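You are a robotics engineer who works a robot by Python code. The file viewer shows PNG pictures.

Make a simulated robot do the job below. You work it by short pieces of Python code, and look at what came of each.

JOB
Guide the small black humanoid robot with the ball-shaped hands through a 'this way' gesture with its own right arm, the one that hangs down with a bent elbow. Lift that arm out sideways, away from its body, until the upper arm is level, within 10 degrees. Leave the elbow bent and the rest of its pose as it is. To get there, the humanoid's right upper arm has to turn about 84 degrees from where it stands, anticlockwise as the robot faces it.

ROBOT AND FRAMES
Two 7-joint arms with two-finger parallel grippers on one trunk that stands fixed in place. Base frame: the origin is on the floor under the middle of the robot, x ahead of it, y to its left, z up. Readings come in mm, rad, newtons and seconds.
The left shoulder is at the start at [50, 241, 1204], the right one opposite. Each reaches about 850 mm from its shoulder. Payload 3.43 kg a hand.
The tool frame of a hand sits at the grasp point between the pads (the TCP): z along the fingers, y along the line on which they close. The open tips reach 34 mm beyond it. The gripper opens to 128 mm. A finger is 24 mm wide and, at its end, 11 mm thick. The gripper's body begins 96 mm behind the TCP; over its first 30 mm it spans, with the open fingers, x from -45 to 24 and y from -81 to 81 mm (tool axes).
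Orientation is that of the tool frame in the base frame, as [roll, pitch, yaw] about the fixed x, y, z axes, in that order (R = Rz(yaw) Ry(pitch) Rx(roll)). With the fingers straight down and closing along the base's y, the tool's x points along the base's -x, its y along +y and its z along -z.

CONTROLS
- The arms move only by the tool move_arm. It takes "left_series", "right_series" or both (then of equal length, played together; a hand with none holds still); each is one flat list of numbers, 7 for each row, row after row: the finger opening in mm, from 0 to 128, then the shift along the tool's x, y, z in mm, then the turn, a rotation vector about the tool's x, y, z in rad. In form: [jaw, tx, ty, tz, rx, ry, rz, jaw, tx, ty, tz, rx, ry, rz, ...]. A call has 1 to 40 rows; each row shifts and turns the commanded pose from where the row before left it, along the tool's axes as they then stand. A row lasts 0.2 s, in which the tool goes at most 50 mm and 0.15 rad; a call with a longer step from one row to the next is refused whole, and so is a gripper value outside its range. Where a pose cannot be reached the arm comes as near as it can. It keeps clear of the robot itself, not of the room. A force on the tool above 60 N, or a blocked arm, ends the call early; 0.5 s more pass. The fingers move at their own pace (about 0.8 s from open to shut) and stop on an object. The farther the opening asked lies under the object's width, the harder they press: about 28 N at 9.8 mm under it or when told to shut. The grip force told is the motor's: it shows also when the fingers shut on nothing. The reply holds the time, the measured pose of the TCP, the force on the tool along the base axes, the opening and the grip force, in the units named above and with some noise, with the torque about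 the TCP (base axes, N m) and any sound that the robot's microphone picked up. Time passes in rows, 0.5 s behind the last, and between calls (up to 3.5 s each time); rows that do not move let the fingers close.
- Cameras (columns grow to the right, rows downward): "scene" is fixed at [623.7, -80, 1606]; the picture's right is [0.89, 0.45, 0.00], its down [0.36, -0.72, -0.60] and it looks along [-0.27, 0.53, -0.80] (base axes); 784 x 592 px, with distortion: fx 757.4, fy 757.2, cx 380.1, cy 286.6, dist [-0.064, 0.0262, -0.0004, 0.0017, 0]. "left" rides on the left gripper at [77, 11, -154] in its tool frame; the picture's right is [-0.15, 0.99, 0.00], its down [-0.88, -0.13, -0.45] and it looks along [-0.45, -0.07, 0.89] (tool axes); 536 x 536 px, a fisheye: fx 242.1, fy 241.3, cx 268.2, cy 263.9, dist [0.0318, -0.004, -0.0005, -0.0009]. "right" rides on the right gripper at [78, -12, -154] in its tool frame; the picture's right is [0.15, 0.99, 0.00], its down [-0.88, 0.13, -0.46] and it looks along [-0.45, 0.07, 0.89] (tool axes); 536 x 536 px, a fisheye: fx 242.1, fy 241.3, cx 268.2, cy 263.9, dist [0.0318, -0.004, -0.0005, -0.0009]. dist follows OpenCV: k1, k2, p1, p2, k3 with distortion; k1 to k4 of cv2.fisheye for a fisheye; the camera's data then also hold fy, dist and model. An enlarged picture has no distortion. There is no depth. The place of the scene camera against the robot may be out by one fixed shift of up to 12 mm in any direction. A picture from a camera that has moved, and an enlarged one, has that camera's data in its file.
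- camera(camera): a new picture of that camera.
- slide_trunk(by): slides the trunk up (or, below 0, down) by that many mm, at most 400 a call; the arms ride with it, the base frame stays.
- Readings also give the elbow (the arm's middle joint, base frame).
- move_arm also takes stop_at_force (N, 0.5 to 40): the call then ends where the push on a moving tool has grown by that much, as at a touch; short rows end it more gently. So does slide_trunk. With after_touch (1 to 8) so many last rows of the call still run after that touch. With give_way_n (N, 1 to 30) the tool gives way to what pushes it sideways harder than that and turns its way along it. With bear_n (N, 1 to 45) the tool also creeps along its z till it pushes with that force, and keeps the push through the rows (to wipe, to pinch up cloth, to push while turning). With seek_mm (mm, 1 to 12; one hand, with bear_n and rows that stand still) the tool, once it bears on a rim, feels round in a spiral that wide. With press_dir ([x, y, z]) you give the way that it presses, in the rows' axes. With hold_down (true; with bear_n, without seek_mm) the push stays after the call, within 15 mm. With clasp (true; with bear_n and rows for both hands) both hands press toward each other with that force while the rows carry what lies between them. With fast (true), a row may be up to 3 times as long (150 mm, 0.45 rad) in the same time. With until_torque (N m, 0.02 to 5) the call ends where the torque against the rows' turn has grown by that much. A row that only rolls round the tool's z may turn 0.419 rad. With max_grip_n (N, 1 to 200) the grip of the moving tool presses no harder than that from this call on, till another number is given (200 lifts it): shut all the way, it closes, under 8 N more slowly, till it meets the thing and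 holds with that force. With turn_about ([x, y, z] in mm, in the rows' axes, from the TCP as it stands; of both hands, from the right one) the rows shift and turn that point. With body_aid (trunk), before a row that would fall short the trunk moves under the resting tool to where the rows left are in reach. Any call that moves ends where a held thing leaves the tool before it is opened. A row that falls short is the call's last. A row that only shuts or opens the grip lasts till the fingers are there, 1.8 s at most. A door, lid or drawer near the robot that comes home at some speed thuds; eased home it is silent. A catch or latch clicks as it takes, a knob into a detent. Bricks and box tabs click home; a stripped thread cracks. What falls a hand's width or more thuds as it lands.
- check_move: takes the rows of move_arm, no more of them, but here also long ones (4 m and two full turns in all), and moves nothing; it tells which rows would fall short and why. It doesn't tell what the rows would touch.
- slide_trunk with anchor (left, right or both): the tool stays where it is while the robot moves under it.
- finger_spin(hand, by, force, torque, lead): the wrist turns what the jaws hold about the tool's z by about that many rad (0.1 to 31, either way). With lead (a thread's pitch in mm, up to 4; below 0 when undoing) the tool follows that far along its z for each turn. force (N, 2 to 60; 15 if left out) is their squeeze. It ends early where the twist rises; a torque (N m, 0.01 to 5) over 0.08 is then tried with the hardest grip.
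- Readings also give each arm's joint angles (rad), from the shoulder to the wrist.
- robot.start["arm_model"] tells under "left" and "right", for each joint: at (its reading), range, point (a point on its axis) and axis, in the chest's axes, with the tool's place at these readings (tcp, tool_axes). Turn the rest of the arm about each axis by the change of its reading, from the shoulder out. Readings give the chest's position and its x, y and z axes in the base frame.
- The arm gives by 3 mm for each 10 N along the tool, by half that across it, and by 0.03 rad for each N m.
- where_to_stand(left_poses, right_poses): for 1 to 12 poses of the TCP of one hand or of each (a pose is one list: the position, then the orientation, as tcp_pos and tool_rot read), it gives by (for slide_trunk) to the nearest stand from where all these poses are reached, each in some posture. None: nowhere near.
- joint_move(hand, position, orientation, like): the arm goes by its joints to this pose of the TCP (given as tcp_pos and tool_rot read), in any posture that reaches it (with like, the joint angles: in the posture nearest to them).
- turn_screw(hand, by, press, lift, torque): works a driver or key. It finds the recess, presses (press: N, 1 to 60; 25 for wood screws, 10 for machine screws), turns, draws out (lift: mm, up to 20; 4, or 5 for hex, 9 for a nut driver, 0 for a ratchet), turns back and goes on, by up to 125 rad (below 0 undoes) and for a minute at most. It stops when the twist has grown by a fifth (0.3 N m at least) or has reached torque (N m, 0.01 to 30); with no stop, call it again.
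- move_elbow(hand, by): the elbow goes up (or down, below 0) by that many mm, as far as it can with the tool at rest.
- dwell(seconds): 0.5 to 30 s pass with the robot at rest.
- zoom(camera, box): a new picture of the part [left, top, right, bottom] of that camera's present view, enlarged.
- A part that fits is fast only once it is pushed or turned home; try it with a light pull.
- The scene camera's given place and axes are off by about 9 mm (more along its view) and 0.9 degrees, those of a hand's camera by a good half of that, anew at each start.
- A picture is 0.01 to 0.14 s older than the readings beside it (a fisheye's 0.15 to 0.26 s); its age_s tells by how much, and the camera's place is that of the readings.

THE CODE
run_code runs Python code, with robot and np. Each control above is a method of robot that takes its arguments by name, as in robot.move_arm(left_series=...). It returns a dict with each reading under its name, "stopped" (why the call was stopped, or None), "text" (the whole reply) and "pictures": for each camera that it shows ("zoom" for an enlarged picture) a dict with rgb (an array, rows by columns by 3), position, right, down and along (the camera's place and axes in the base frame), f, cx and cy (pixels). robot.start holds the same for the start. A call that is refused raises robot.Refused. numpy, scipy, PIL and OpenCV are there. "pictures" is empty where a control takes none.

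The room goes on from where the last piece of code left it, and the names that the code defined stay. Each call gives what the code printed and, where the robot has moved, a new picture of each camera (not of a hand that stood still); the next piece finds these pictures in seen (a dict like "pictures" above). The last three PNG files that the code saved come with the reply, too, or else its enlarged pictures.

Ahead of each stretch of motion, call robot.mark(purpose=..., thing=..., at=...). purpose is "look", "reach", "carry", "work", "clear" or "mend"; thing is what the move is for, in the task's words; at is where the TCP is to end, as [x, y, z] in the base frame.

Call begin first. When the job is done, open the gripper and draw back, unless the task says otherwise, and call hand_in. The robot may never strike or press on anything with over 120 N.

Request:
begin()

```text
The code runs in /workdir/runs/start0.
t: 0.0
left_tcp_pos: [390.7, 481.2, 1112.9]
left_tool_rot: [3.142, 0.002, -3.14]
left_ft_force: [0.8, 0.2, -0.3]
left_torque: [0.02, 0.0, 0.02]
left_grip_width: 127.8
left_grasp_force: 0.1
left_joint angles: [-0.169, 2.012, 0.246, 1.662, 2.009, -1.585, 0.188]
left_elbow: [91.7, 520.0, 1334.7]
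right_tcp_pos: [372.4, 26.7, 1092.2]
right_tool_rot: [-3.141, 0.001, -3.14]
right_ft_force: [0.5, -0.4, -0.2]
right_torque: [0.03, 0.01, 0.01]
right_grip_width: 128.2
right_grasp_force: 0.0
right_joint angles: [1.855, 0.159, -1.482, 1.682, -1.276, 1.669, -1.592]
right_elbow: [346.2, -271.8, 1291.4]
trunk travel left (down, up): [-375.0, 26.0]
chest position: [-0.5, -0.9, 1203.9]
chest axes: [[1.0, 0.0, 0.0], [0.0, 1.0, 0.0], [0.0, 0.0, 1.0]]
at 0 s; pictures: scene, right, left
```

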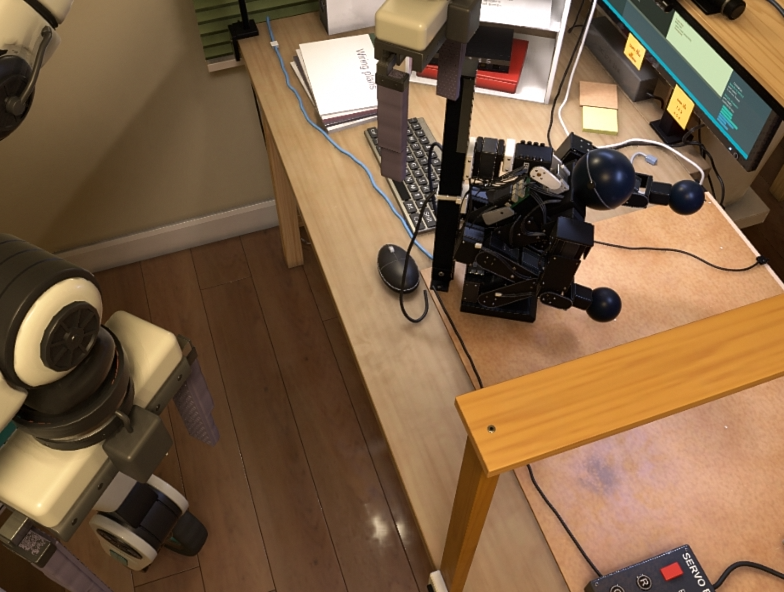

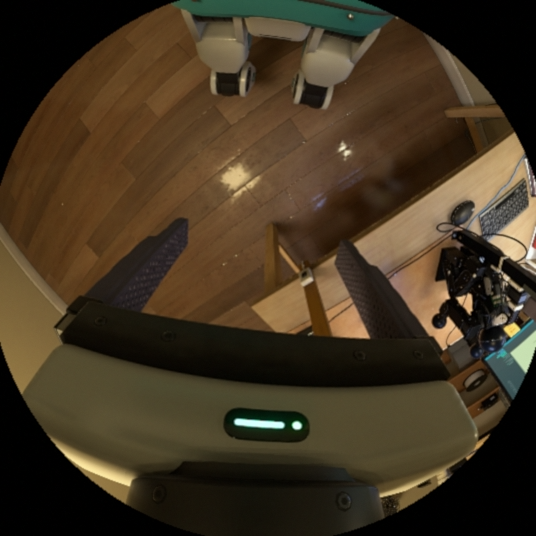

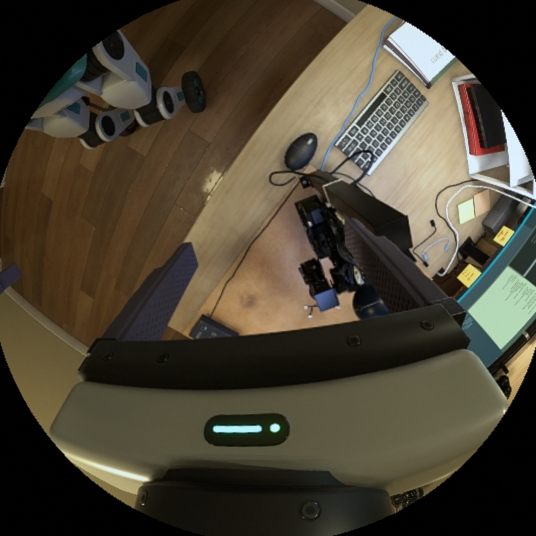

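```python
import numpy as np, cv2
from PIL import Image
print(robot.start.keys())
for k,p in robot.start['pictures'].items():
    print(k,{a:b for a,b in p.items() if a!='rgb'})
print(robot.start['arm_model'])
z=robot.zoom(camera='scene',box=[420,110,720,340])
print({a:b for a,b in z['pictures']['zoom'].items() if a!='rgb'}, z['pictures']['zoom']['rgb'].shape)
z1=z['pictures']['zoom']
z=robot.zoom(camera='left',box=[270,170,410,330]);z2=z['pictures']['zoom']
z=robot.zoom(camera='right',box=[410,220,536,370]);z3=z['pictures']['zoom']
```

```text
dict_keys(['stopped', 'text', 't', 'left_tcp_pos', 'left_tool_rot', 'left_ft_force', 'left_torque', 'left_grip_width', 'left_grasp_force', 'left_joint angles', 'left_elbow', 'right_tcp_pos', 'right_tool_rot', 'right_ft_force', 'right_torque', 'right_grip_width', 'right_grasp_force', 'right_joint angles', 'right_elbow', 'trunk travel left (down, up)', 'chest position', 'chest axes', 'pictures', 'arm_model'])
scene {'position': array([ 623.7,  -80. , 1606. ]), 'right': array([0.8935, 0.449 , 0.    ]), 'down': array([ 0.3597, -0.7158, -0.5986]), 'along': array([-0.2688,  0.5348, -0.8011]), 'f': 757.4, 'cx': 380.1, 'cy': 286.6, 'fy': 757.2, 'dist': array([-0.064 ,  0.0262, -0.0004,  0.0017,  0.    ]), 'model': 'radial', 'age_s': 0.019}
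right {'position': array([ 295. ,   16.8, 1244.1]), 'right': array([-1.448e-01,  9.895e-01, -3.000e-04]), 'down': array([0.8805, 0.129 , 0.4563]), 'along': array([ 0.4514,  0.0657, -0.8899]), 'f': 242.1, 'cx': 268.2, 'cy': 263.9, 'fy': 241.3, 'dist': array([ 0.0318, -0.004 , -0.0005, -0.0009]), 'model': 'fisheye', 'age_s': 0.233}
left {'position': array([ 312.8,  493. , 1265.3]), 'right': array([ 1.449e-01,  9.894e-01, -9.000e-04]), 'down': array([ 0.8799, -0.1285,  0.4574]), 'along': array([ 0.4524, -0.0671, -0.8892]), 'f': 242.1, 'cx': 268.2, 'cy': 263.9, 'fy': 241.3, 'dist': array([ 0.0318, -0.004 , -0.0005, -0.0009]), 'model': 'fisheye', 'age_s': 0.198}
{'left': {'at': [-0.16947, 2.01236, 0.24574, 1.66138, 2.0087, -1.58476, 0.1878], 'range': [[-1.15192, 2.96706], [-0.40143, 2.56563], [-2.56563, 2.56563], [0.03491, 2.51327], [-2.86234, 2.86234], [-2.00713, 2.00713], [-3.00197, 3.00197]], 'point': [[50.0, 176.8, 0.0], [50.0, 241.2, 0.0], [56.7, 325.2, 39.2], [92.2, 519.3, 131.6], [189.8, 519.4, 141.5], [390.2, 481.6, 144.6], [390.3, 481.6, 89.6]], 'axis': [[0.0, -1.0, 0.0], [0.9857, 0.0, -0.1687], [-0.0721, -0.9041, -0.4212], [0.0919, 0.4145, -0.9054], [-0.9826, 0.1853, -0.0149], [-0.1853, -0.9827, -0.0004], [-0.0009, -0.0002, 1.0]], 'slides': [False, False, False, False, False, False, False], 'tcp': [390.4, 481.6, -91.4], 'tool_axes': [[-1.0, -0.0014, -0.0009], [-0.0014, 1.0, 0.0002], [0.0009, 0.0002, -1.0]]}, 'right': {'at': [1.85563, 0.15935, -1.48248, 1.6818, -1.27496, 1.66836, -1.59174], 'range': [[-1.15192, 2.96706], [-0.40143, 2.56563], [-2.56563, 2.56563], [0.03491, 2.51327], [-2.86234, 2.86234], [-2.00713, 2.00713], [-3.00197, 3.00197]], 'point': [[50.0, -176.7, 0.0], [50.0, -241.1, 0.0], [138.1, -255.9, 25.8], [346.3, -270.7, 88.6], [367.4, -176.1, 103.8], [371.7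, 26.8, 123.7], [371.7, 26.8, 68.7]], 'axis': [[0.0, -1.0, 0.0], [0.281, 0.0, -0.9597], [0.9475, -0.1587, 0.2774], [-0.2933, -0.0871, 0.952], [0.0211, 0.995, 0.0976], [-0.9998, 0.0212, 0.0001], [-0.0001, 0.0001, -1.0]], 'slides': [False, False, False, False, False, False, False], 'tcp': [371.7, 26.9, -112.3], 'tool_axes': [[-1.0, 0.0002, 0.0001], [0.0002, 1.0, 0.0001], [-0.0001, 0.0001, -1.0]]}}
{'position': array([ 623.7,  -80. , 1606. ]), 'right': array([0.8935, 0.449 , 0.    ]), 'down': array([ 0.3597, -0.7158, -0.5986]), 'along': array([-0.2688,  0.5348, -0.8011]), 'f': 1922.1, 'cx': -95.4, 'cy': 453.9, 'age_s': 0.019} (591, 784, 3)
at 0 s; pictures: 002_zoom.png, 003_zoom.png, 004_zoom.png
```

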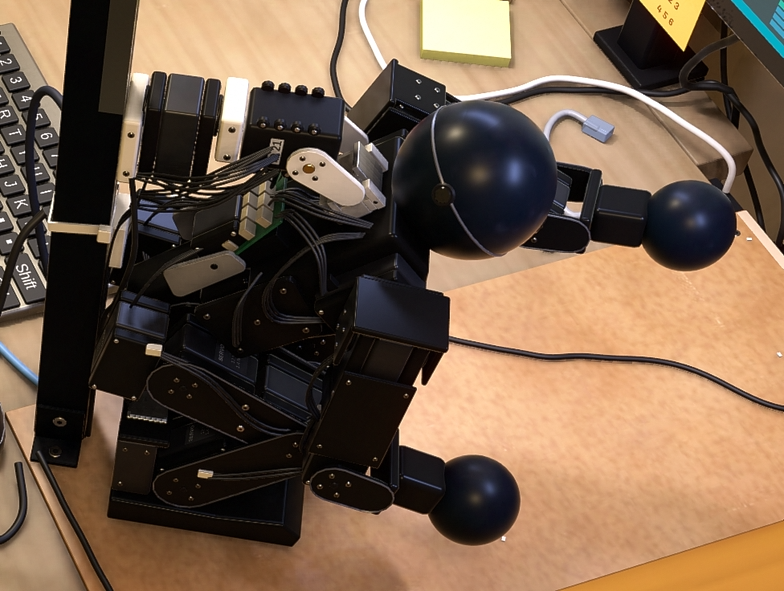

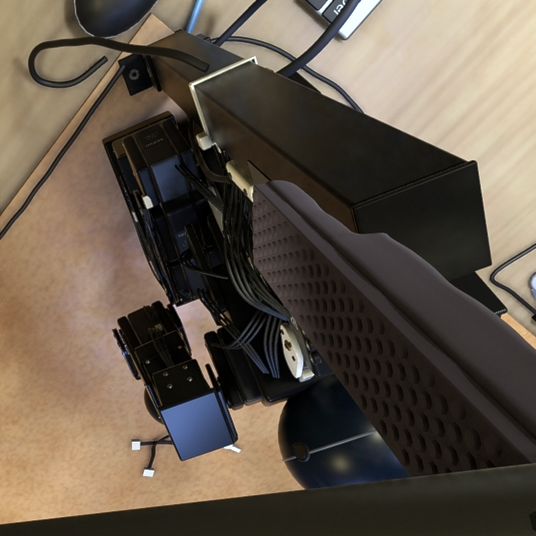

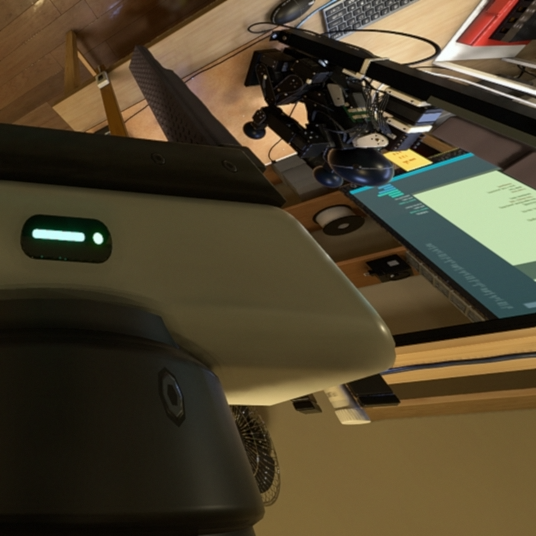

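```python
def zz(cam,box,name,gamma=0.55):
    p=robot.zoom(camera=cam,box=box)['pictures']['zoom']
    im=(255*(p['rgb']/255.)**gamma).astype(np.uint8)
    Image.fromarray(im).save(name)
    return p
zs=zz('scene',[500,200,650,335],'zs.png')
zl=zz('left',[288,245,358,320],'zl.png')
zr=zz('right',[425,270,505,355],'zr.png')
for p in (zs,zl,zr): print({a:b for a,b in p.items() if a!='rgb'},p['rgb'].shape)
```

```text
{'position': array([ 623.7,  -80. , 1606. ]), 'right': array([0.8935, 0.449 , 0.    ]), 'down': array([ 0.3597, -0.7158, -0.5986]), 'along': array([-0.2688,  0.5348, -0.8011]), 'f': 3293.7, 'cx': -459.7, 'cy': 379.0, 'age_s': 0.019} (591, 784, 3)
{'position': array([ 312.8,  493. , 1265.3]), 'right': array([ 1.449e-01,  9.894e-01, -9.000e-04]), 'down': array([ 0.8799, -0.1285,  0.4574]), 'along': array([ 0.4524, -0.0671, -0.8892]), 'f': 1631.9, 'cx': -120.8, 'cy': 133.2, 'age_s': 0.198} (536, 536, 3)
{'position': array([ 295. ,   16.8, 1244.1]), 'right': array([-1.448e-01,  9.895e-01, -3.000e-04]), 'down': array([0.8805, 0.129 , 0.4563]), 'along': array([ 0.4514,  0.0657, -0.8899]), 'f': 689.7, 'cx': -513.5, 'cy': 55.3, 'age_s': 0.233} (536, 536, 3)
at 0 s; pictures: zs.png, zl.png, zr.png
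```

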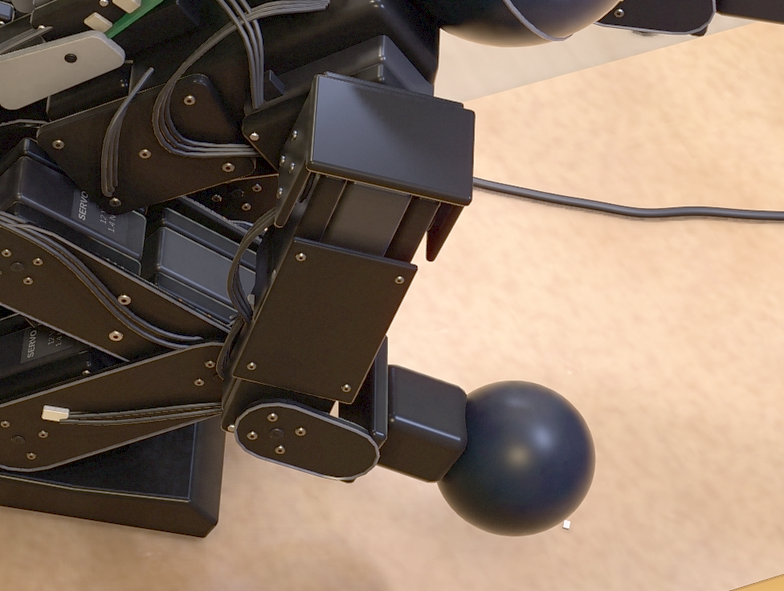

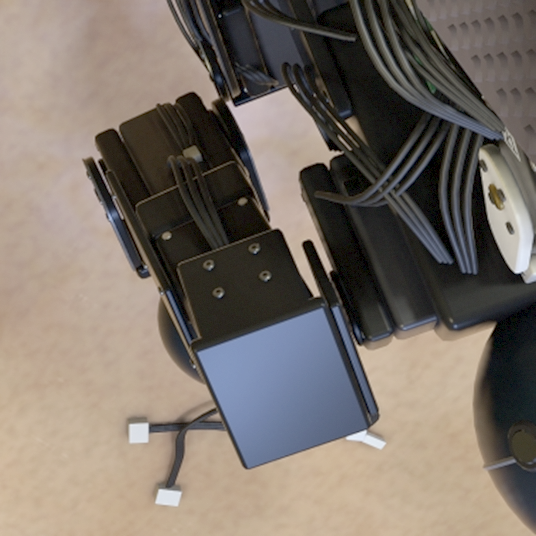

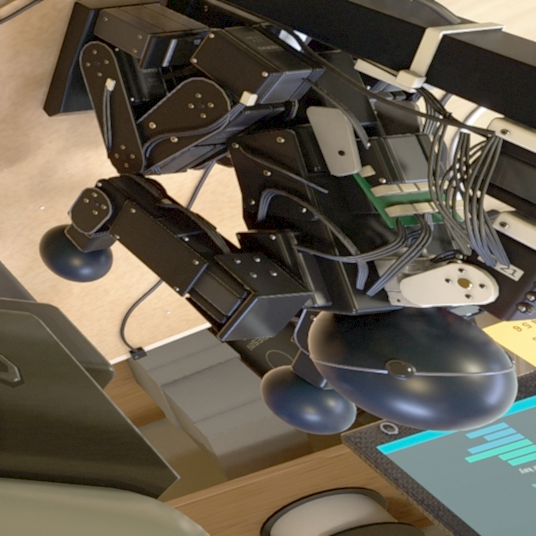

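```python
def ray(p,uv):
    d=p['right']*(uv[0]-p['cx'])/p['f']+p['down']*(uv[1]-p['cy'])/p['f']+p['along']
    return np.array(p['position'],float),d/np.linalg.norm(d)
def proj(p,X):
    v=np.array(X,float)-p['position'];z=v@p['along']
    return np.array([p['cx']+p['f']*(v@p['right'])/z,p['cy']+p['f']*(v@p['down'])/z])
def tri(obs):
    A=np.zeros((3,3));b=np.zeros(3);R=[]
    for p,uv in obs:
        o,d=ray(p,uv);M=np.eye(3)-np.outer(d,d);A+=M;b+=M@o;R.append((o,M))
    X=np.linalg.solve(A,b)
    return X,[round(float(np.linalg.norm(M@(X-o))),1) for o,M in R]
np.set_printoptions(precision=3,suppress=True)
F={
'top_bo':[(zs,(308,167)),(zl,(196,350)),(zr,(258,295))],
'top_bi':[(zs,(318,75)),(zl,(326,307)),(zr,(311,294))],
'top_fo':[(zs,(471,202)),(zl,(246,468)),(zr,(221,338))],
'top_fi':[(zs,(473,110)),(zl,(369,428))],
'horn_lo':[(zl,(209,265)),(zr,(237,260))],
'horn_li':[(zl,(254,248)),(zr,(257,259))],
'horn_uo':[(zl,(219,292)),(zr,(253,275))],
'horn_ui':[(zl,(265,275)),(zr,(273,274))],
'ball':[(zs,(516,457)),(zr,(76,253))],
'elbow':[(zs,(276,433)),(zr,(92,207))],
'pl_ub':[(zs,(301,257)),(zr,(197,265))],
'pl_uf':[(zs,(399,279)),(zr,(179,286))],
'pl_lb':[(zs,(252,366)),(zr,(133,209))],
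'pl_lf':[(zs,(346,387)),(zr,(116,231))],
'headdot':[(z1,(443,194)),(zl,(524,447)),(zr,(400,369))],
}
P={}
for k,o in F.items():
    X,e=tri(o);P[k]=X;print(k,X,e)
```

```text
top_bo [550.129 533.919 930.911] [5.3, 3.9, 2.6]
top_bi [542.609 565.418 931.63 ] [4.8, 3.5, 1.6]
top_fo [593.187 545.448 925.586] [4.5, 3.7, 1.6]
top_fi [584.788 576.883 925.216] [4.1, 4.1]
horn_lo [543.872 544.417 907.27 ] [0.9, 0.9]
horn_li [540.647 556.042 907.502] [0.6, 0.6]
horn_uo [545.418 544.893 918.358] [0.6, 0.6]
horn_ui [542.371 556.53  918.409] [0.3, 0.3]
ball [627.357 558.085 808.968] [1.5, 1.5]
elbow [563.039 513.495 835.461] [1.0, 1.0]
pl_ub [553.894 523.324 902.853] [2.6, 2.6]
pl_uf [579.799 535.465 894.289] [2.7, 2.7]
pl_lb [549.702 521.673 852.041] [2.3, 2.3]
pl_lf [576.051 532.282 844.012] [1.6, 1.6]
headdot [564.69  601.949 964.107] [4.9, 3.7, 1.4]
at 0 s; pictures: none, as the robot has not moved
```

```python
za=zz('scene',[400,360,784,592],'za.png',0.8)
zb=zz('right',[250,210,400,350],'zb.png',0.6)
zc=zz('scene',[360,0,640,330],'zc.png',0.6)
```

```text
at 0 s; pictures: za.png, zb.png, zc.png
```

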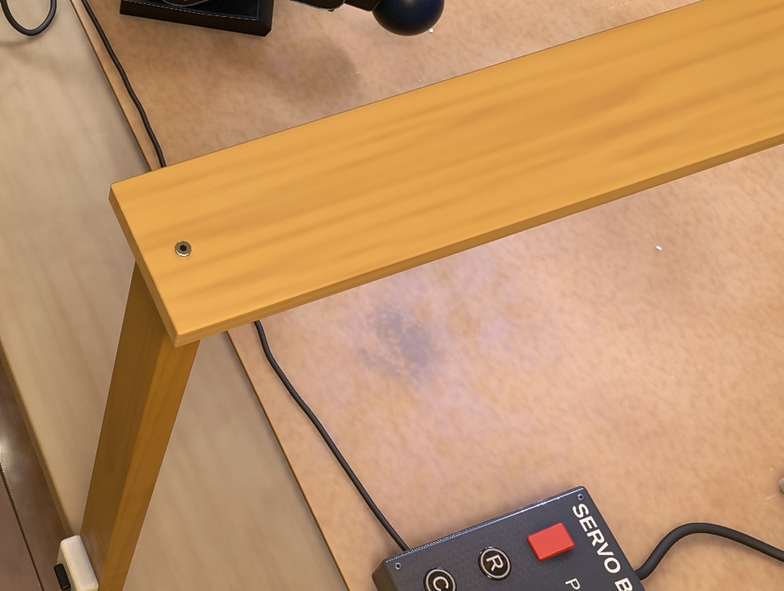

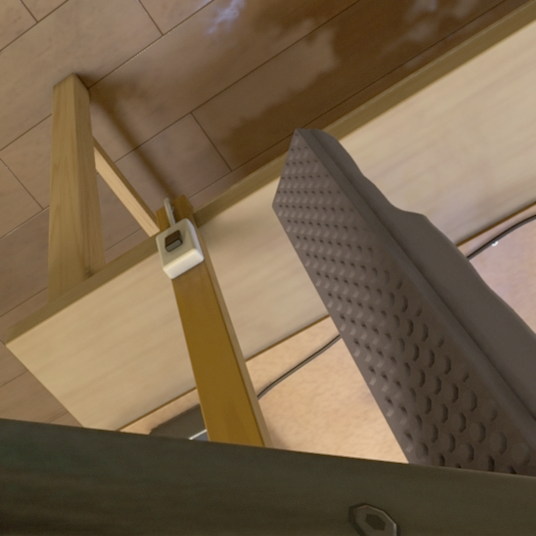

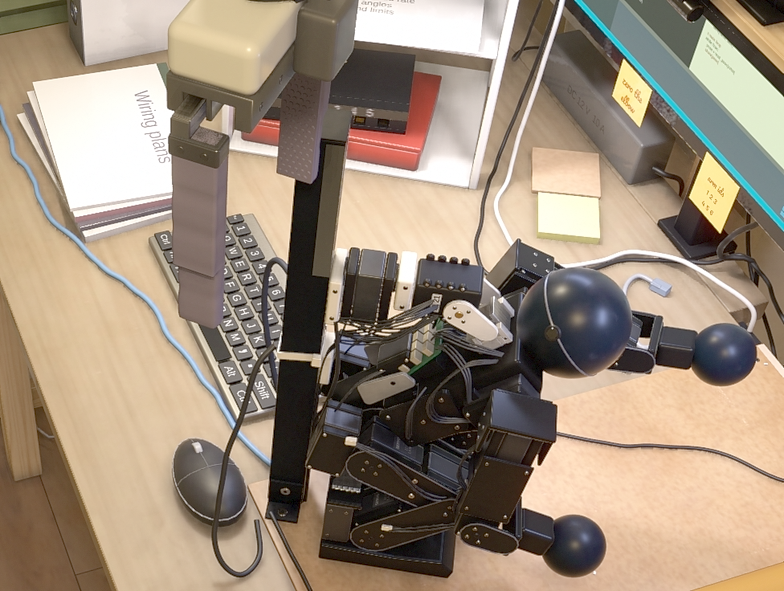

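```python
def onz(p,uv,z):
    o,d=ray(p,uv);return o+d*(z-o[2])/d[2]
print('switch',tri([(za,(62,577)),(zb,(174,241))]))
print('postscrew',tri([(zc,(284,513)),(z2,(132,73))]))
print('tie',tri([(zc,(319,361)),(z2,(205,142)),(zr,(408,78))]))
print('connector',tri([(zs,(566,524)),(zl,(138,432))]), tri([(zs,(566,524)),(zl,(168,496))]))
print('lball',tri([(z1,(689,225)),(zr,(308,400))]))
print('head',tri([(z1,(475,180)),(zr,(412,368))]))
for z in (700,720,740,750): print(z,onz(za,(100,591),z),onz(za,(0,355),z),onz(zb,(5,343),z),onz(zb,(200,222),z),onz(zb,(536,20),z))
for z in (1000,1050,1100,1150,1200): print(z,onz(za,(111,184),z),onz(za,(176,340),z),onz(za,(183,248),z),onz(za,(700,0),z),onz(za,(784,135),z))
for z in (1000,1050,1100): print(z,onz(z2,(355,207),z),onz(z2,(477,162),z),onz(z2,(490,265),z))
zd=zz('right',[470,220,536,320],'zd.png',0.6)
ze=zz('scene',[420,40,520,130],'ze.png',0.6)
zf=zz('left',[300,160,430,270],'zf.png',0.6)
```

```text
switch (array([571.21 , 148.253, 732.798]), [1.5, 1.5])
postscrew (array([400.42 , 562.945, 703.858]), [0.5, 0.5])
tie (array([411.621, 574.681, 889.623]), [4.2, 1.3, 3.4])
connector (array([650.009, 525.527, 832.887]), [4.5, 4.5]) (array([655.   , 524.635, 848.199]), [14.7, 14.7])
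lball (array([674.648, 705.454, 894.207]), [1.6, 1.6])
head (array([571.873, 623.636, 955.608]), [3.2, 3.2])
700 [591.789 161.191 700.   ] [479.451 262.511 700.   ] [712.133  29.121 700.   ] [568.235 172.16  700.   ] [373.434 372.112 700.   ]
720 [592.494 155.867 720.   ] [482.635 254.95  720.   ] [696.8    28.668 720.   ] [558.191 166.449 720.   ] [370.551 359.052 720.   ]
740 [593.198 150.543 740.   ] [485.819 247.389 740.   ] [681.467  28.215 740.   ] [548.148 160.738 740.   ] [367.668 345.991 740.   ]
750 [593.55  147.881 750.   ] [487.412 243.609 750.   ] [673.8    27.989 750.   ] [543.126 157.883 750.   ] [366.226 339.461 750.   ]
1000 [ 536.859  244.279 1000.   ] [ 590.682  188.399 1000.   ] [ 577.591  229.369 1000.   ] [ 755.253  467.983 1000.   ] [ 804.184  407.095 1000.   ]
1050 [ 544.024  217.523 1050.   ] [ 593.406  166.254 1050.   ] [ 581.395  203.844 1050.   ] [ 744.399  422.77  1050.   ] [ 789.293  366.905 1050.   ]
1100 [ 551.19   190.767 1100.   ] [ 596.13   144.109 1100.   ] [ 585.2    178.318 1100.   ] [ 733.545  377.557 1100.   ] [ 774.402  326.716 1100.   ]
1150 [ 558.355  164.012 1150.   ] [ 598.854  121.963 1150.   ] [ 589.004  152.793 1150.   ] [ 722.691  332.344 1150.   ] [ 759.51   286.527 1150.   ]
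1200 [ 565.52   137.256 1200.   ] [ 601.579   99.818 1200.   ] [ 592.808  127.267 1200.   ] [ 711.836  287.131 1200.   ] [ 744.619  246.337 1200.   ]
1000 [ 417.53   609.847 1000.   ] [ 405.921  655.136 1000.   ] [ 451.091  666.905 1000.   ]
1050 [ 397.792  587.825 1050.   ] [ 388.371  624.579 1050.   ] [ 425.028  634.13  1050.   ]
1100 [ 378.054  565.804 1100.   ] [ 370.821  594.022 1100.   ] [ 398.965  601.354 1100.   ]
at 0 s; pictures: zd.png, ze.png, zf.png
```

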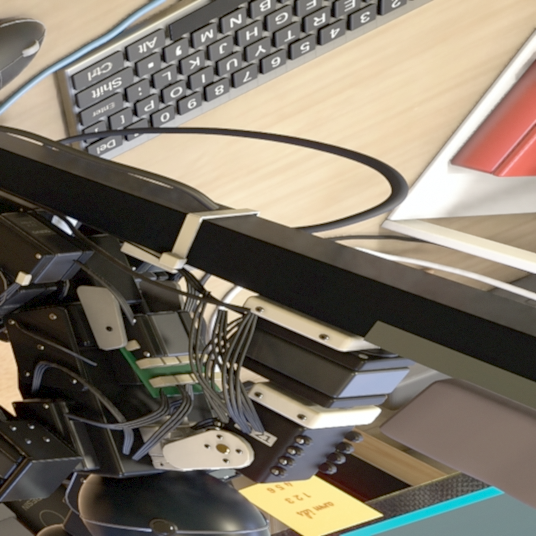

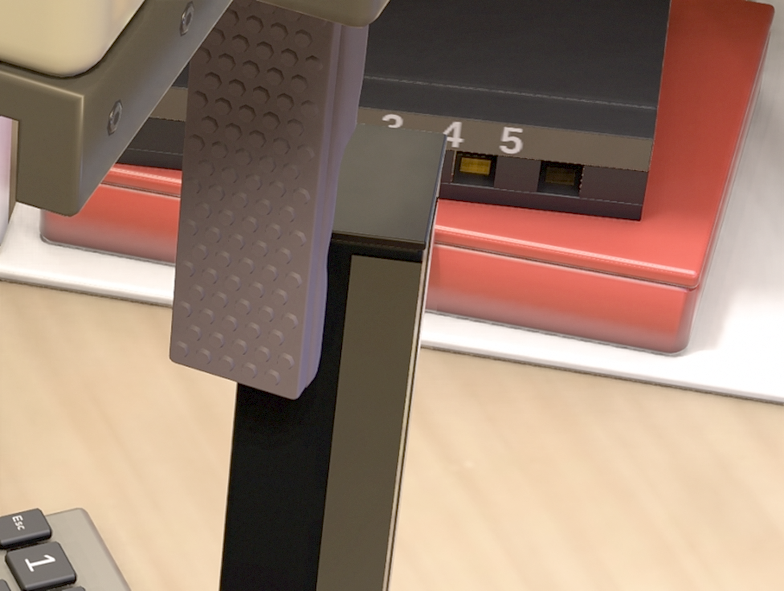

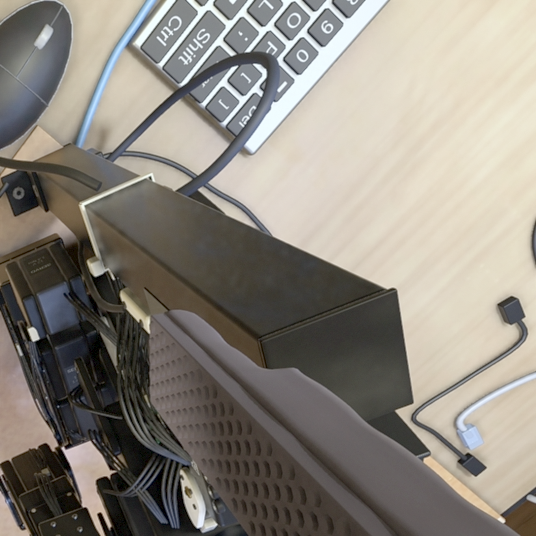

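```python
from scipy.spatial.transform import Rotation as Rot
def unit(v): v=np.array(v,float);return v/np.linalg.norm(v)
hd=np.radians(14);pt=np.radians(-6.5)
fw=np.array([np.cos(hd)*np.cos(pt),np.sin(hd)*np.cos(pt),np.sin(pt)])
out=np.array([np.sin(hd),-np.cos(hd),0]);up=np.cross(out,fw)
S=np.array([564,555,910.])
print(fw,out,up)
def pose(phi,tilt,opt=1,L=40,off=5,back=0):
    # phi: upper arm angle from hanging; tilt: extra tilt of tool
    u=-up*np.cos(phi)+out*np.sin(phi); n=out*np.cos(phi)+up*np.sin(phi)
    th=phi+tilt
    z=-(out*np.cos(th)+up*np.sin(th)); y=fw*opt; x=np.cross(y,z)
    return S+L*u+off*n-back*z, np.c_[x,y,z]
def p6(p,R): return [float(v) for v in list(p)+list(Rot.from_matrix(R).as_euler('xyz'))]
for opt in (1,-1):
  for tilt in (0,15):
    ps=[p6(*pose(np.radians(6),np.radians(tilt),opt,back=90))]+[p6(*pose(np.radians(a),np.radians(tilt),opt)) for a in (6,27,48,69,90)]+[p6(*pose(np.radians(90),np.radians(tilt),opt,back=80))]
    r=robot.where_to_stand(left_poses=ps)
    print(opt,tilt,r['text'])
AM=robot.start['arm_model']['left']
def fk(q,chest):
    T=np.eye(4);pts=[]
    for i in range(7):
        p=np.array(AM['point'][i]);a=unit(AM['axis'][i])
        pts.append((T@np.r_[p,1])[:3]+chest)
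        R=Rot.from_rotvec(a*(q[i]-AM['at'][i])).as_matrix()
        M=np.eye(4);M[:3,:3]=R;M[:3,3]=p-R@p;T=T@M
    return (T@np.r_[AM['tcp'],1])[:3]+chest, T[:3,:3]@np.array(AM['tool_axes']).T, np.array(pts)
print(fk(AM['at'],np.array([0,0,1204.])))
```

```text
[ 0.964  0.24  -0.113] [ 0.242 -0.97   0.   ] [0.11  0.027 0.994]
1 0 by: None
1 15 by: None
-1 0 by: None
-1 15 by: None
(array([ 390.4,  481.6, 1112.6]), array([[-1.   , -0.001,  0.001],
       [-0.001,  1.   ,  0.   ],
       [-0.001,  0.   , -1.   ]]), array([[  50. ,  176.8, 1204. ],
       [  50. ,  241.2, 1204. ],
       [  56.7,  325.2, 1243.2],
       [  92.2,  519.3, 1335.6],
       [ 189.8,  519.4, 1345.5],
       [ 390.2,  481.6, 1348.6],
       [ 390.3,  481.6, 1293.6]]))
at 0 s; pictures: scene
```

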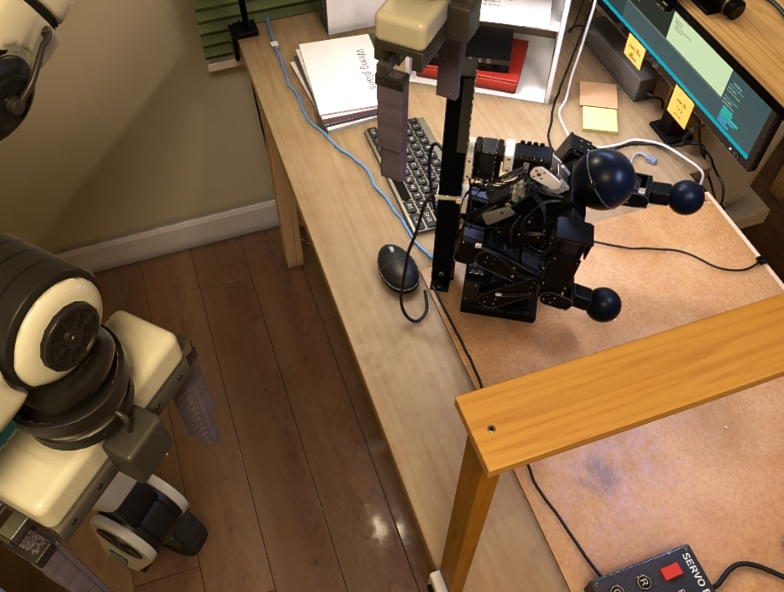

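```python
B0=np.array([627,558,809.])
def bpose(phi,a,tilt=0,back=0,B=B0):
    z=fw*np.cos(a)-out*np.sin(a); y=-up.copy()
    y=up.copy()
    R=np.c_[np.cross(y,z),y,z]
    R=Rot.from_rotvec(-fw*tilt).as_matrix()@R
    Q=Rot.from_rotvec(-fw*phi).as_matrix()
    R=Q@R
    return S+Q@(B-S)-back*R[:,2],R
print(bpose(0,np.radians(55)),bpose(np.radians(84),np.radians(55)))
for a in (40,50,55,60,65):
  for tilt in (0,10,20):
    A=np.radians(a);T=np.radians(tilt)
    ps=[p6(*bpose(0,A,T,back=90))]+[p6(*bpose(np.radians(f),A,T)) for f in (0,21,42,63,86)]+[p6(*bpose(np.radians(84),A,T,back=80))]
    r=robot.where_to_stand(left_poses=ps)
    print(a,tilt,r['text'])
```

```text
(array([627., 558., 809.]), array([[-0.928,  0.11 ,  0.355],
       [ 0.36 ,  0.027,  0.933],
       [ 0.093,  0.994, -0.065]])) (array([657.317, 481.259, 904.238]), array([[-0.867, -0.229,  0.443],
       [-0.154,  0.968,  0.199],
       [-0.474,  0.104, -0.874]]))
40 0 by: -200.0
40 10 by: -200.0
40 20 by: -200.0
50 0 by: -200.0
50 10 by: -200.0
50 20 by: -200.0
55 0 by: -200.0
55 10 by: -200.0
55 20 by: -200.0
60 0 by: -200.0
60 10 by: -200.0
60 20 by: -100.0
65 0 by: None
65 10 by: None
65 20 by: None
at 0 s; pictures: scene
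```

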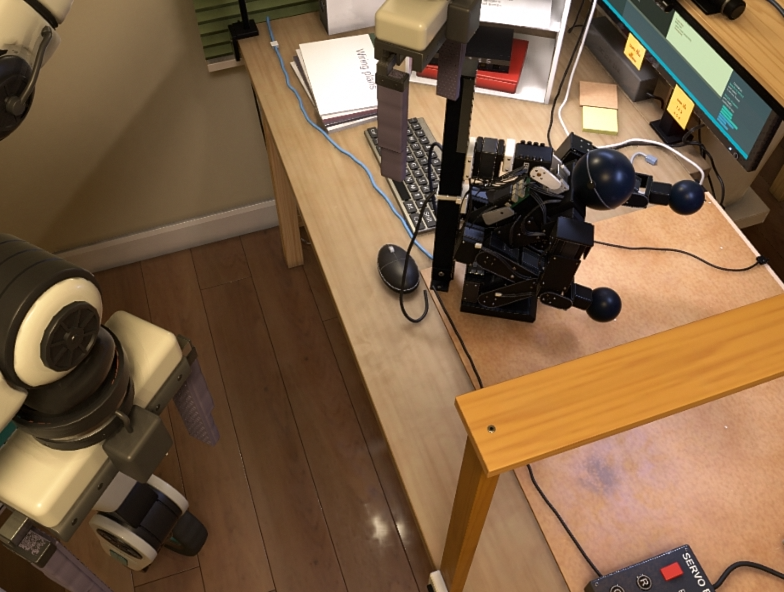

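```python
def az(p,uv):
    o,d=ray(p,uv);return o[:2],d[:2]/np.linalg.norm(d[:2])
def isect(a,b):
    t=np.linalg.solve(np.c_[a[1],-b[1]],b[0]-a[0]);return a[0]+t[0]*a[1]
for uvb in [(208,440),(262,446),(271,446),(175,290),(210,270)]:
    print(uvb,[isect(az(zb,uvb),az(za,u)) for u in [(137,262),(170,335),(198,341),(183,248)]])
zg=zz('right',[290,290,460,420],'zg.png',0.6)
zh=zz('left',[150,270,330,380],'zh.png',0.6)
def rows_to(p0,R0,poses,jaws):
    rows=[]
    for (p,R),j in zip(poses,jaws):
        rows+= [float(j)]+[float(v) for v in R0.T@(p-p0)]+[float(v) for v in Rot.from_matrix(R0.T@R).as_rotvec()]
        p0,R0=p,R
    return rows
def cur(r): return np.array(r['left_tcp_pos'],float),Rot.from_euler('xyz',r['left_tool_rot']).as_matrix()
from scipy.optimize import least_squares
rng=np.array(AM['range'])
def ik(p,R,q0,chest,w=0.5):
    def res(q):
        pp,RR,_=fk(q,chest)
        return np.r_[pp-p,300*Rot.from_matrix(RR@R.T).as_rotvec(),w*(q-q0)]
    s=least_squares(res,np.clip(q0,rng[:,0]+1e-3,rng[:,1]-1e-3),bounds=(rng[:,0],rng[:,1]))
    return s.x,np.linalg.norm(s.fun[:6])
A=np.radians(52);T=np.radians(10)
p0,R0=cur(robot.start)
pg,Rg=bpose(0,A,T,back=85)
p1=pg+np.array([-15,0,200])
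N=14
rv=Rot.from_matrix(R0.T@Rg).as_rotvec();print(np.linalg.norm(rv),p1)
ss=[(1-np.cos(np.pi*i/N))/2*0.5+0.5*i/N for i in range(1,N+1)]
path=[(p0+(p1-p0)*s,R0@Rot.from_rotvec(rv*s).as_matrix()) for s in ss]
q=np.array(AM['at'])
for p,R in path:
    q,e=ik(p,R,q,np.array([0,0,1204.]));pts=fk(q,np.array([0,0,1204.]))[2]
    print(q,round(e,1),pts[3].round(),pts[5].round())
print()
for f in (0,20,40,60,84):
    q,e=ik(*bpose(np.radians(f),A,T),q,np.array([0,0,1004.]));pts=fk(q,np.array([0,0,1004.]))[2]
    print(q,round(e,1),pts[3].round(),pts[5].round())
rows1=rows_to(p0,R0,path,[128-(128-76)*s for s in ss])
print(robot.check_move(left_series=rows1)['text'])
```

```text
(208, 440) [array([577.911, 138.783]), array([593.465, 145.489]), array([602.978, 149.591]), array([590.296, 144.123])]
(262, 446) [array([572.3  , 165.594]), array([589.529, 174.839]), array([600.183, 180.555]), array([586.001, 172.945])]
(271, 446) [array([571.345, 170.153]), array([588.855, 179.87 ]), array([599.702, 185.889]), array([585.265, 177.878])]
(175, 290) [array([577.52 , 140.652]), array([593.192, 147.522]), array([602.785, 151.727]), array([589.998, 146.122])]
(210, 270) [array([571.616, 168.86 ]), array([589.046, 178.442]), array([599.839, 184.375]), array([585.474, 176.478])]
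1.4108462608000976 [ 578.785  481.736 1026.48 ]
[-0.202  2.044  0.256  1.683  1.976 -1.545  0.205] 0.0 [  98.  515. 1343.] [ 395.  468. 1345.]
[-0.243  2.085  0.266  1.709  1.931 -1.497  0.23 ] 0.0 [ 106.  508. 1352.] [ 401.  451. 1339.]
[-0.293  2.135  0.276  1.738  1.872 -1.442  0.269] 0.0 [ 118.  500. 1362.] [ 408.  431. 1329.]
[-0.351  2.195  0.285  1.768  1.798 -1.384  0.324] 0.0 [ 132.  489. 1372.] [ 416.  409. 1316.]
[-0.418  2.265  0.293  1.794  1.711 -1.33   0.397] 0.0 [ 150.  476. 1381.] [ 424.  385. 1299.]
[-0.492  2.342  0.297  1.814  1.611 -1.286  0.486] 0.0 [ 171.  459. 1389.] [ 432.  361. 1278.]
[-0.574  2.423  0.299  1.823  1.504 -1.259  0.586] 0.0 [ 195.  441. 1393.] [ 440.  339. 1253.]
[-0.66   2.505  0.296  1.817  1.397 -1.252  0.689] 0.0 [ 220.  421. 1392.] [ 449.  319. 1225.]
[-0.755  2.566  0.309  1.798  1.285 -1.282  0.779] 0.0 [ 244.  405. 1383.] [ 456.  303. 1195.]
[-0.871  2.566  0.379  1.765  1.144 -1.379  0.826] 0.0 [ 264.  404. 1360.] [ 464.  290. 1166.]
[-0.981  2.566  0.442  1.723  1.019 -1.467  0.847] 0.0 [ 280.  403. 1336.] [ 471.  281. 1138.]
[-1.08   2.566  0.498  1.676  0.908 -1.541  0.848] 0.0 [ 292.  402. 1313.] [ 477.  275. 1113.]
[-1.152  2.566  0.534  1.638  0.818 -1.59   0.842] 2.2 [ 300.  401. 1296.] [ 481.  273. 1094.]
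[-1.152  2.566  0.508  1.649  0.77  -1.589  0.852] 13.7 [ 299.  402. 1296.] [ 476.  277. 1087.]

[-1.152  2.566  0.341  1.424  0.777 -1.279  0.815] 30.9 [ 298.  404. 1094.] [509. 357. 884.]
[-1.152  2.566  0.495  1.313  1.008 -1.186  0.778] 2.7 [ 299.  402. 1096.] [542. 341. 929.]
[-1.079  2.469  0.643  1.288  1.221 -1.103  0.691] 0.0 [ 278.  425. 1108.] [549. 356. 997.]
[-1.038  2.358  0.795  1.226  1.461 -1.05   0.571] 0.0 [ 255.  450. 1109.] [ 546.  395. 1056.]
[-1.054  2.241  0.99   1.087  1.779 -1.041  0.405] 0.0 [ 234.  474. 1096.] [ 534.  464. 1105.]
left hand would fall short: row 14 (row 14: joint 1, 2 at its end (1 is at the shoulder); short by 9.0 mm and 0.052 rad; another posture of the arm reaches the last pose; with body_aid the robot looks for a place from which the rows are in reach)
at 0 s; pictures: scene, zg.png, zh.png
```

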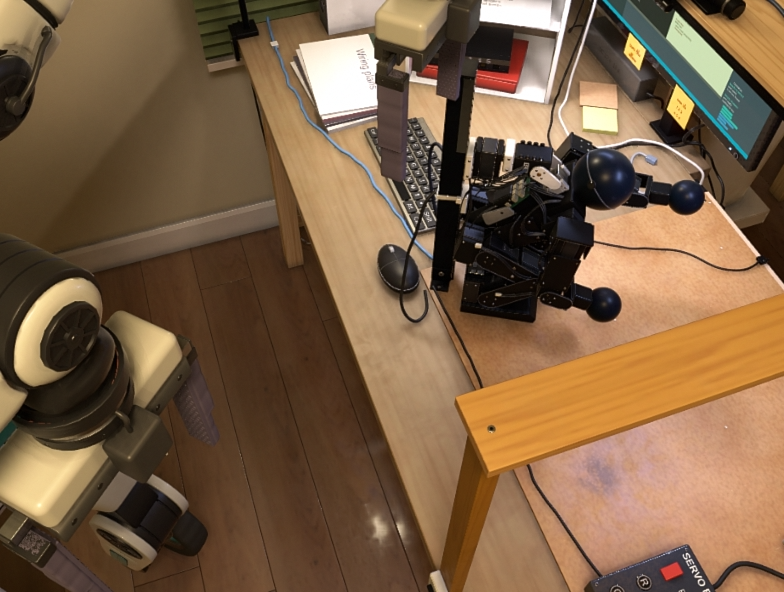

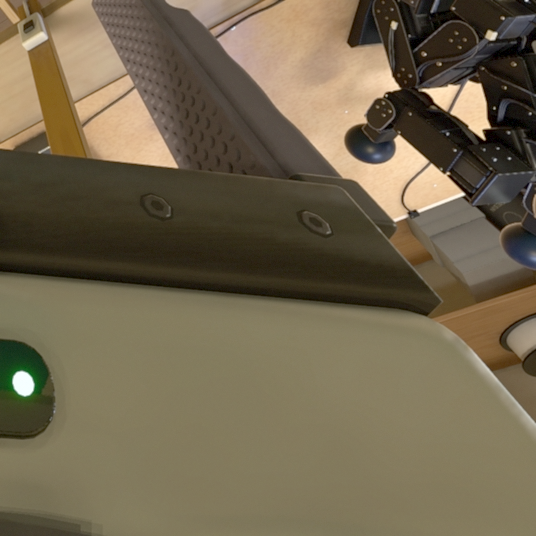

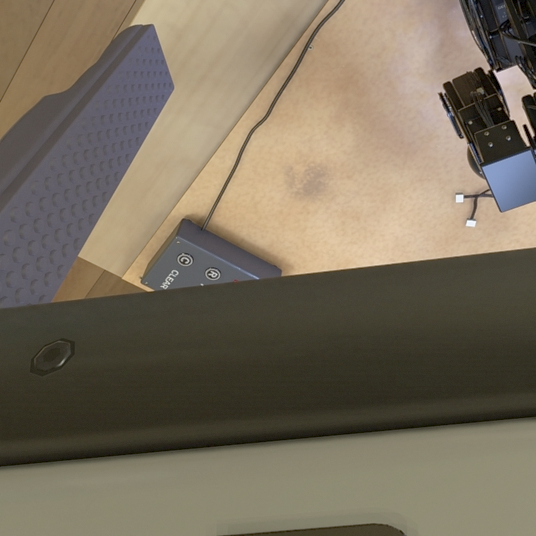

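```python
import time
def sols(p,R,chest,n=60,seed=0):
    g=np.random.default_rng(seed);L=[]
    for i in range(n):
        q0=g.uniform(rng[:,0],rng[:,1])
        q,e=ik(p,R,q0,chest,w=0.02)
        if e<1:
            m=np.min(np.minimum(q-rng[:,0],rng[:,1]-q))
            L.append((q,m,fk(q,chest)[2][3]))
    return L
t=time.time()
for h in (-200,):
  ch=np.array([0,0,1204.+h])
  for nm,(p,R) in {'pre':bpose(0,A,T,back=85),'end':bpose(np.radians(84),A,T)}.items():
    print(h,nm)
    for q,m,el in sorted(sols(p,R,ch),key=lambda s:s[0][0]):
        if q[5]<0: print('  ',q.round(2),round(m,2),el.round())
print(time.time()-t)
```

```text
-200 pre
   [ 0.58  0.33 -0.28  1.52 -0.86 -1.53 -0.43] 0.48 [228. 336. 768.]
   [ 0.59  0.35 -0.3   1.52 -0.84 -1.55 -0.41] 0.46 [229. 341. 771.]
   [ 0.6  -0.22  0.34  1.52 -1.38 -1.02 -0.68] 0.18 [237. 180. 764.]
   [ 0.64  0.47 -0.47  1.52 -0.7  -1.64 -0.31] 0.37 [232. 373. 790.]
   [ 0.7  -0.4   0.59  1.52 -1.59 -0.81 -0.7 ] 0.0 [248. 130. 792.]
   [ 0.7  -0.4   0.59  1.52 -1.59 -0.81 -0.7 ] 0.0 [248. 130. 792.]
   [ 0.7  -0.4   0.59  1.52 -1.59 -0.81 -0.7 ] 0.0 [248. 130. 792.]
   [ 0.7  -0.4   0.59  1.52 -1.59 -0.81 -0.7 ] 0.0 [248. 130. 792.]
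   [ 0.7  -0.4   0.59  1.52 -1.59 -0.81 -0.7 ] 0.0 [248. 130. 792.]
   [ 0.79  0.64 -0.78  1.52 -0.44 -1.76 -0.13] 0.25 [242. 416. 834.]
   [ 0.82  0.67 -0.83  1.52 -0.4  -1.77 -0.1 ] 0.24 [244. 421. 841.]
   [ 0.89  0.71 -0.96  1.52 -0.31 -1.8  -0.03] 0.21 [248. 431. 859.]
   [ 0.91  0.72 -0.99  1.52 -0.29 -1.8  -0.01] 0.2 [249. 433. 863.]
   [ 1.03  0.77 -1.18  1.52 -0.16 -1.83  0.1 ] 0.18 [256. 443. 890.]
   [ 1.33  0.8  -1.62  1.52  0.13 -1.83  0.32] 0.18 [272. 451. 948.]
   [ 1.7   0.71 -2.19  1.52  0.49 -1.74  0.61] 0.27 [ 295.  431. 1023.]
   [ 1.89 -0.4   2.55  1.52  1.75 -0.66  1.13] 0.0 [ 330.  130. 1079.]
   [ 1.89 -0.4   2.55  1.52  1.75 -0.66  1.13] 0.0 [ 330.  130. 1079.]
   [ 1.89 -0.4   2.55  1.52  1.75 -0.66  1.13] 0.0 [ 330.  130. 1079.]
   [ 1.9  -0.39  2.57  1.52  1.74 -0.68  1.13] 0.0 [ 331.  134. 1081.]
   [ 1.9  -0.39  2.57  1.52  1.74 -0.68  1.13] 0.0 [ 331.  134. 1081.]
   [ 1.9  -0.39  2.57  1.52  1.74 -0.68  1.13] 0.0 [ 331.  134. 1081.]
   [ 1.9  -0.39  2.57  1.52  1.74 -0.68  1.13] 0.0 [ 331.  134. 1081.]
   [ 1.9  -0.39  2.57  1.52  1.74 -0.68  1.13] 0.0 [ 331.  134. 1081.]
   [ 1.9   0.54 -2.57  1.52  0.76 -1.6   0.81] 0.0 [ 313.  391. 1075.]
   [ 1.9   0.54 -2.57  1.52  0.76 -1.6   0.81] 0.0 [ 313.  391. 1075.]
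   [ 1.9   0.54 -2.57  1.52  0.76 -1.6   0.81] 0.0 [ 313.  391. 1075.]
   [ 1.9   0.54 -2.57  1.52  0.76 -1.6   0.81] 0.0 [ 313.  391. 1075.]
-200 end
   [-1.15  2.21  1.18  1.09  1.66 -1.11  0.42] 0.0 [ 235.  479. 1078.]
   [-1.15  2.21  1.18  1.09  1.66 -1.11  0.42] 0.0 [ 235.  479. 1078.]
   [-1.    2.27  0.87  1.09  1.86 -1.    0.39] 0.15 [ 234.  469. 1107.]
   [-0.99  2.27  0.84  1.09  1.88 -0.99  0.39] 0.17 [ 234.  468. 1110.]
   [-0.8   2.48  0.31  1.09  2.39 -0.78  0.22] 0.09 [ 241.  428. 1162.]
   [-0.78  2.56  0.15  1.09  2.62 -0.72  0.11] 0.01 [ 247.  409. 1175.]
   [-0.78  2.57  0.14  1.09  2.63 -0.72  0.1 ] 0.0 [ 248.  408. 1176.]
   [ 1.19  0.56 -0.11  1.09  0.45 -1.73  0.07] 0.28 [302. 404. 924.]
   [ 1.2   0.35  0.24  1.09  0.06 -1.78 -0.14] 0.23 [327. 353. 918.]
   [ 1.22  0.68 -0.33  1.09  0.66 -1.66  0.18] 0.35 [287. 430. 937.]
   [ 1.24  0.72 -0.43  1.09  0.74 -1.63  0.21] 0.38 [281. 440. 945.]
   [ 1.29  0.79 -0.58  1.09  0.87 -1.58  0.27] 0.43 [273. 453. 958.]
   [ 1.34  0.83 -0.71  1.09  0.96 -1.53  0.3 ] 0.48 [267. 461. 968.]
   [ 1.45  0.89 -0.95  1.09  1.11 -1.45  0.35] 0.56 [257. 472. 990.]
   [ 1.63  0.94 -1.3   1.09  1.31 -1.33  0.4 ] 0.68 [ 247.  481. 1020.]
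   [ 1.85  0.95 -1.7   1.09  1.52 -1.2   0.42] 0.81 [ 239.  483. 1055.]
   [ 1.89  0.95 -1.77  1.09  1.55 -1.17  0.42] 0.79 [ 238.  482. 1061.]
   [ 1.94 -0.09  1.87  1.09 -1.6  -1.15 -0.76] 0.32 [ 341.  234. 1111.]
   [ 2.01 -0.06  2.    1.09 -1.72 -1.07 -0.76] 0.34 [ 335.  241. 1128.]
   [ 2.04  0.92 -2.05  1.09  1.72 -1.08  0.41] 0.51 [ 235.  477. 1087.]
   [ 2.07 -0.03  2.12  1.09 -1.85 -1.   -0.74] 0.37 [ 327.  250. 1144.]
   [ 2.11  0.89 -2.19  1.09  1.8  -1.03  0.4 ] 0.38 [ 234.  472. 1100.]
   [ 2.26  0.16  2.57  1.09 -2.42 -0.77 -0.55] 0.0 [ 295.  301. 1185.]
   [ 2.26  0.16  2.57  1.09 -2.42 -0.77 -0.55] 0.0 [ 295.  301. 1185.]
119.26037359237671
at 0 s; pictures: none, as the robot has not moved
```

```python
def ikm(p,R,q0,chest):
    def res(q):
        pp,RR,_=fk(q,chest)
        m=np.minimum(q-rng[:,0],rng[:,1]-q)
        return np.r_[pp-p,300*Rot.from_matrix(RR@R.T).as_rotvec(),0.05*(q-q0),3*np.maximum(0,0.4-m)]
    s=least_squares(res,np.clip(q0,rng[:,0]+1e-3,rng[:,1]-1e-3),bounds=(rng[:,0],rng[:,1]),max_nfev=40)
    return s.x,np.linalg.norm(s.fun[:6]),np.min(np.minimum(s.x-rng[:,0],rng[:,1]-s.x))
for a,tl,h in [(52,10,-300),(48,15,-300),(48,15,-340),(45,20,-300),(45,10,-340)]:
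    A=np.radians(a);T=np.radians(tl);ch=np.array([0,0,1204.+h]);q=np.array([-0.9,2.45,0.4,1.7,1.,-1.4,0.8])
    print(a,tl,h)
    for nm,(p,R) in [('pre',bpose(0,A,T,back=85))]+[(f,bpose(np.radians(f),A,T)) for f in (0,30,60,86)]+[('out',bpose(np.radians(84),A,T,back=80))]:
        q,e,m=ikm(p,R,q,ch);pts=fk(q,ch)[2]
        print('  ',nm,q.round(2),round(e,1),round(m,2),pts[3].round(),pts[5].round())
```

```text
52 10 -300
   pre [-1.05  2.51  0.67  1.6   0.77 -1.66  0.59] 0.0 0.06 [ 281.  414. 1019.] [502. 270. 875.]
   0 [-1.11  2.47  0.59  1.37  0.72 -1.43  0.53] 0.0 0.04 [ 282.  424. 1000.] [535. 346. 858.]
   30 [-0.99  2.45  0.74  1.29  1.13 -1.3   0.5 ] 0.0 0.11 [ 266.  428. 1027.] [547. 345. 963.]
   60 [-0.91  2.41  0.85  1.1   1.57 -1.21  0.39] 0.0 0.16 [ 248.  437. 1041.] [ 546.  395. 1056.]
   86 [-0.89  2.39  0.88  0.85  2.02 -1.2   0.25] 0.0 0.18 [ 241.  443. 1043.] [ 533.  471. 1108.]
   out [-0.8   2.32  1.1   0.94  1.8  -1.42  0.32] 0.0 0.25 [ 217.  456. 1053.] [ 493.  458. 1173.]
48 15 -300
   pre [-0.98  2.42  0.69  1.69  0.74 -1.6   0.6 ] 0.0 0.15 [ 258.  437. 1025.] [482. 285. 895.]
   0 [-1.05  2.42  0.58  1.44  0.72 -1.34  0.57] 0.0 0.11 [ 266.  438. 1010.] [521. 357. 872.]
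   30 [-0.94  2.39  0.72  1.36  1.13 -1.21  0.54] 0.0 0.17 [ 249.  443. 1031.] [531. 360. 969.]
   60 [-0.87  2.34  0.82  1.18  1.58 -1.12  0.45] 0.0 0.22 [ 231.  453. 1040.] [ 529.  410. 1052.]
   86 [-0.84  2.31  0.85  0.97  2.03 -1.08  0.32] 0.0 0.26 [ 221.  461. 1041.] [ 516.  481. 1096.]
   out [-0.76  2.21  1.09  1.09  1.8  -1.33  0.4 ] 0.0 0.36 [ 194.  480. 1041.] [ 470.  472. 1159.]
48 15 -340
   pre [-0.92  2.39  0.74  1.69  0.76 -1.62  0.49] 0.0 0.17 [247. 442. 995.] [482. 285. 895.]
   0 [-0.98  2.39  0.63  1.44  0.74 -1.37  0.46] 0.0 0.17 [254. 444. 981.] [521. 357. 872.]
   30 [-0.91  2.38  0.8   1.32  1.15 -1.28  0.45] 0.0 0.18 [244. 444. 998.] [531. 360. 969.]
   60 [-0.86  2.36  0.92  1.1   1.59 -1.21  0.37] 0.0 0.2 [ 234.  447. 1006.] [ 529.  410. 1052.]
   86 [-0.85  2.36  0.95  0.84  2.01 -1.2   0.28] 0.0 0.21 [ 231.  449. 1008.] [ 516.  481. 1096.]
   out [-0.78  2.28  1.2   0.93  1.78 -1.43  0.34] 0.0 0.28 [ 207.  464. 1012.] [ 470.  472. 1159.]
45 20 -300
   pre [-0.91  2.35  0.67  1.75  0.75 -1.53  0.61] 0.0 0.22 [ 239.  453. 1030.] [468. 299. 912.]
   0 [-0.99  2.38  0.56  1.48  0.74 -1.27  0.59] 0.0 0.16 [ 252.  448. 1016.] [510. 367. 885.]
   30 [-0.9   2.34  0.7   1.4   1.15 -1.14  0.58] 0.0 0.22 [ 235.  455. 1033.] [519. 374. 974.]
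   60 [-0.83  2.29  0.8   1.24  1.6  -1.04  0.49] 0.0 0.28 [ 218.  465. 1038.] [ 516.  423. 1048.]
   86 [-0.8   2.25  0.81  1.05  2.06 -0.99  0.37] 0.0 0.32 [ 207.  474. 1037.] [ 503.  490. 1086.]
   out [-0.61  2.17  0.85  1.18  1.94 -1.17  0.44] 0.0 0.4 [ 168.  489. 1049.] [ 453.  486. 1145.]
45 10 -340
   pre [-0.92  2.37  0.69  1.76  0.66 -1.62  0.5 ] 0.0 0.2 [242. 449. 992.] [467. 288. 874.]
   0 [-0.97  2.37  0.59  1.5   0.63 -1.36  0.47] 0.0 0.18 [250. 449. 980.] [509. 359. 857.]
   30 [-0.9   2.37  0.77  1.4   1.05 -1.27  0.48] 0.0 0.2 [240. 448. 996.] [522. 354. 953.]
   60 [-0.85  2.34  0.91  1.2   1.47 -1.19  0.42] 0.0 0.22 [ 228.  453. 1005.] [ 522.  396. 1041.]
   86 [-0.83  2.32  0.96  0.96  1.87 -1.16  0.34] 0.0 0.24 [ 222.  456. 1007.] [ 511.  463. 1091.]
   out [-0.77  2.24  1.21  1.08  1.66 -1.4   0.4 ] 0.0 0.32 [ 199.  472. 1008.] [ 463.  449. 1151.]
at 0 s; pictures: none, as the robot has not moved
```

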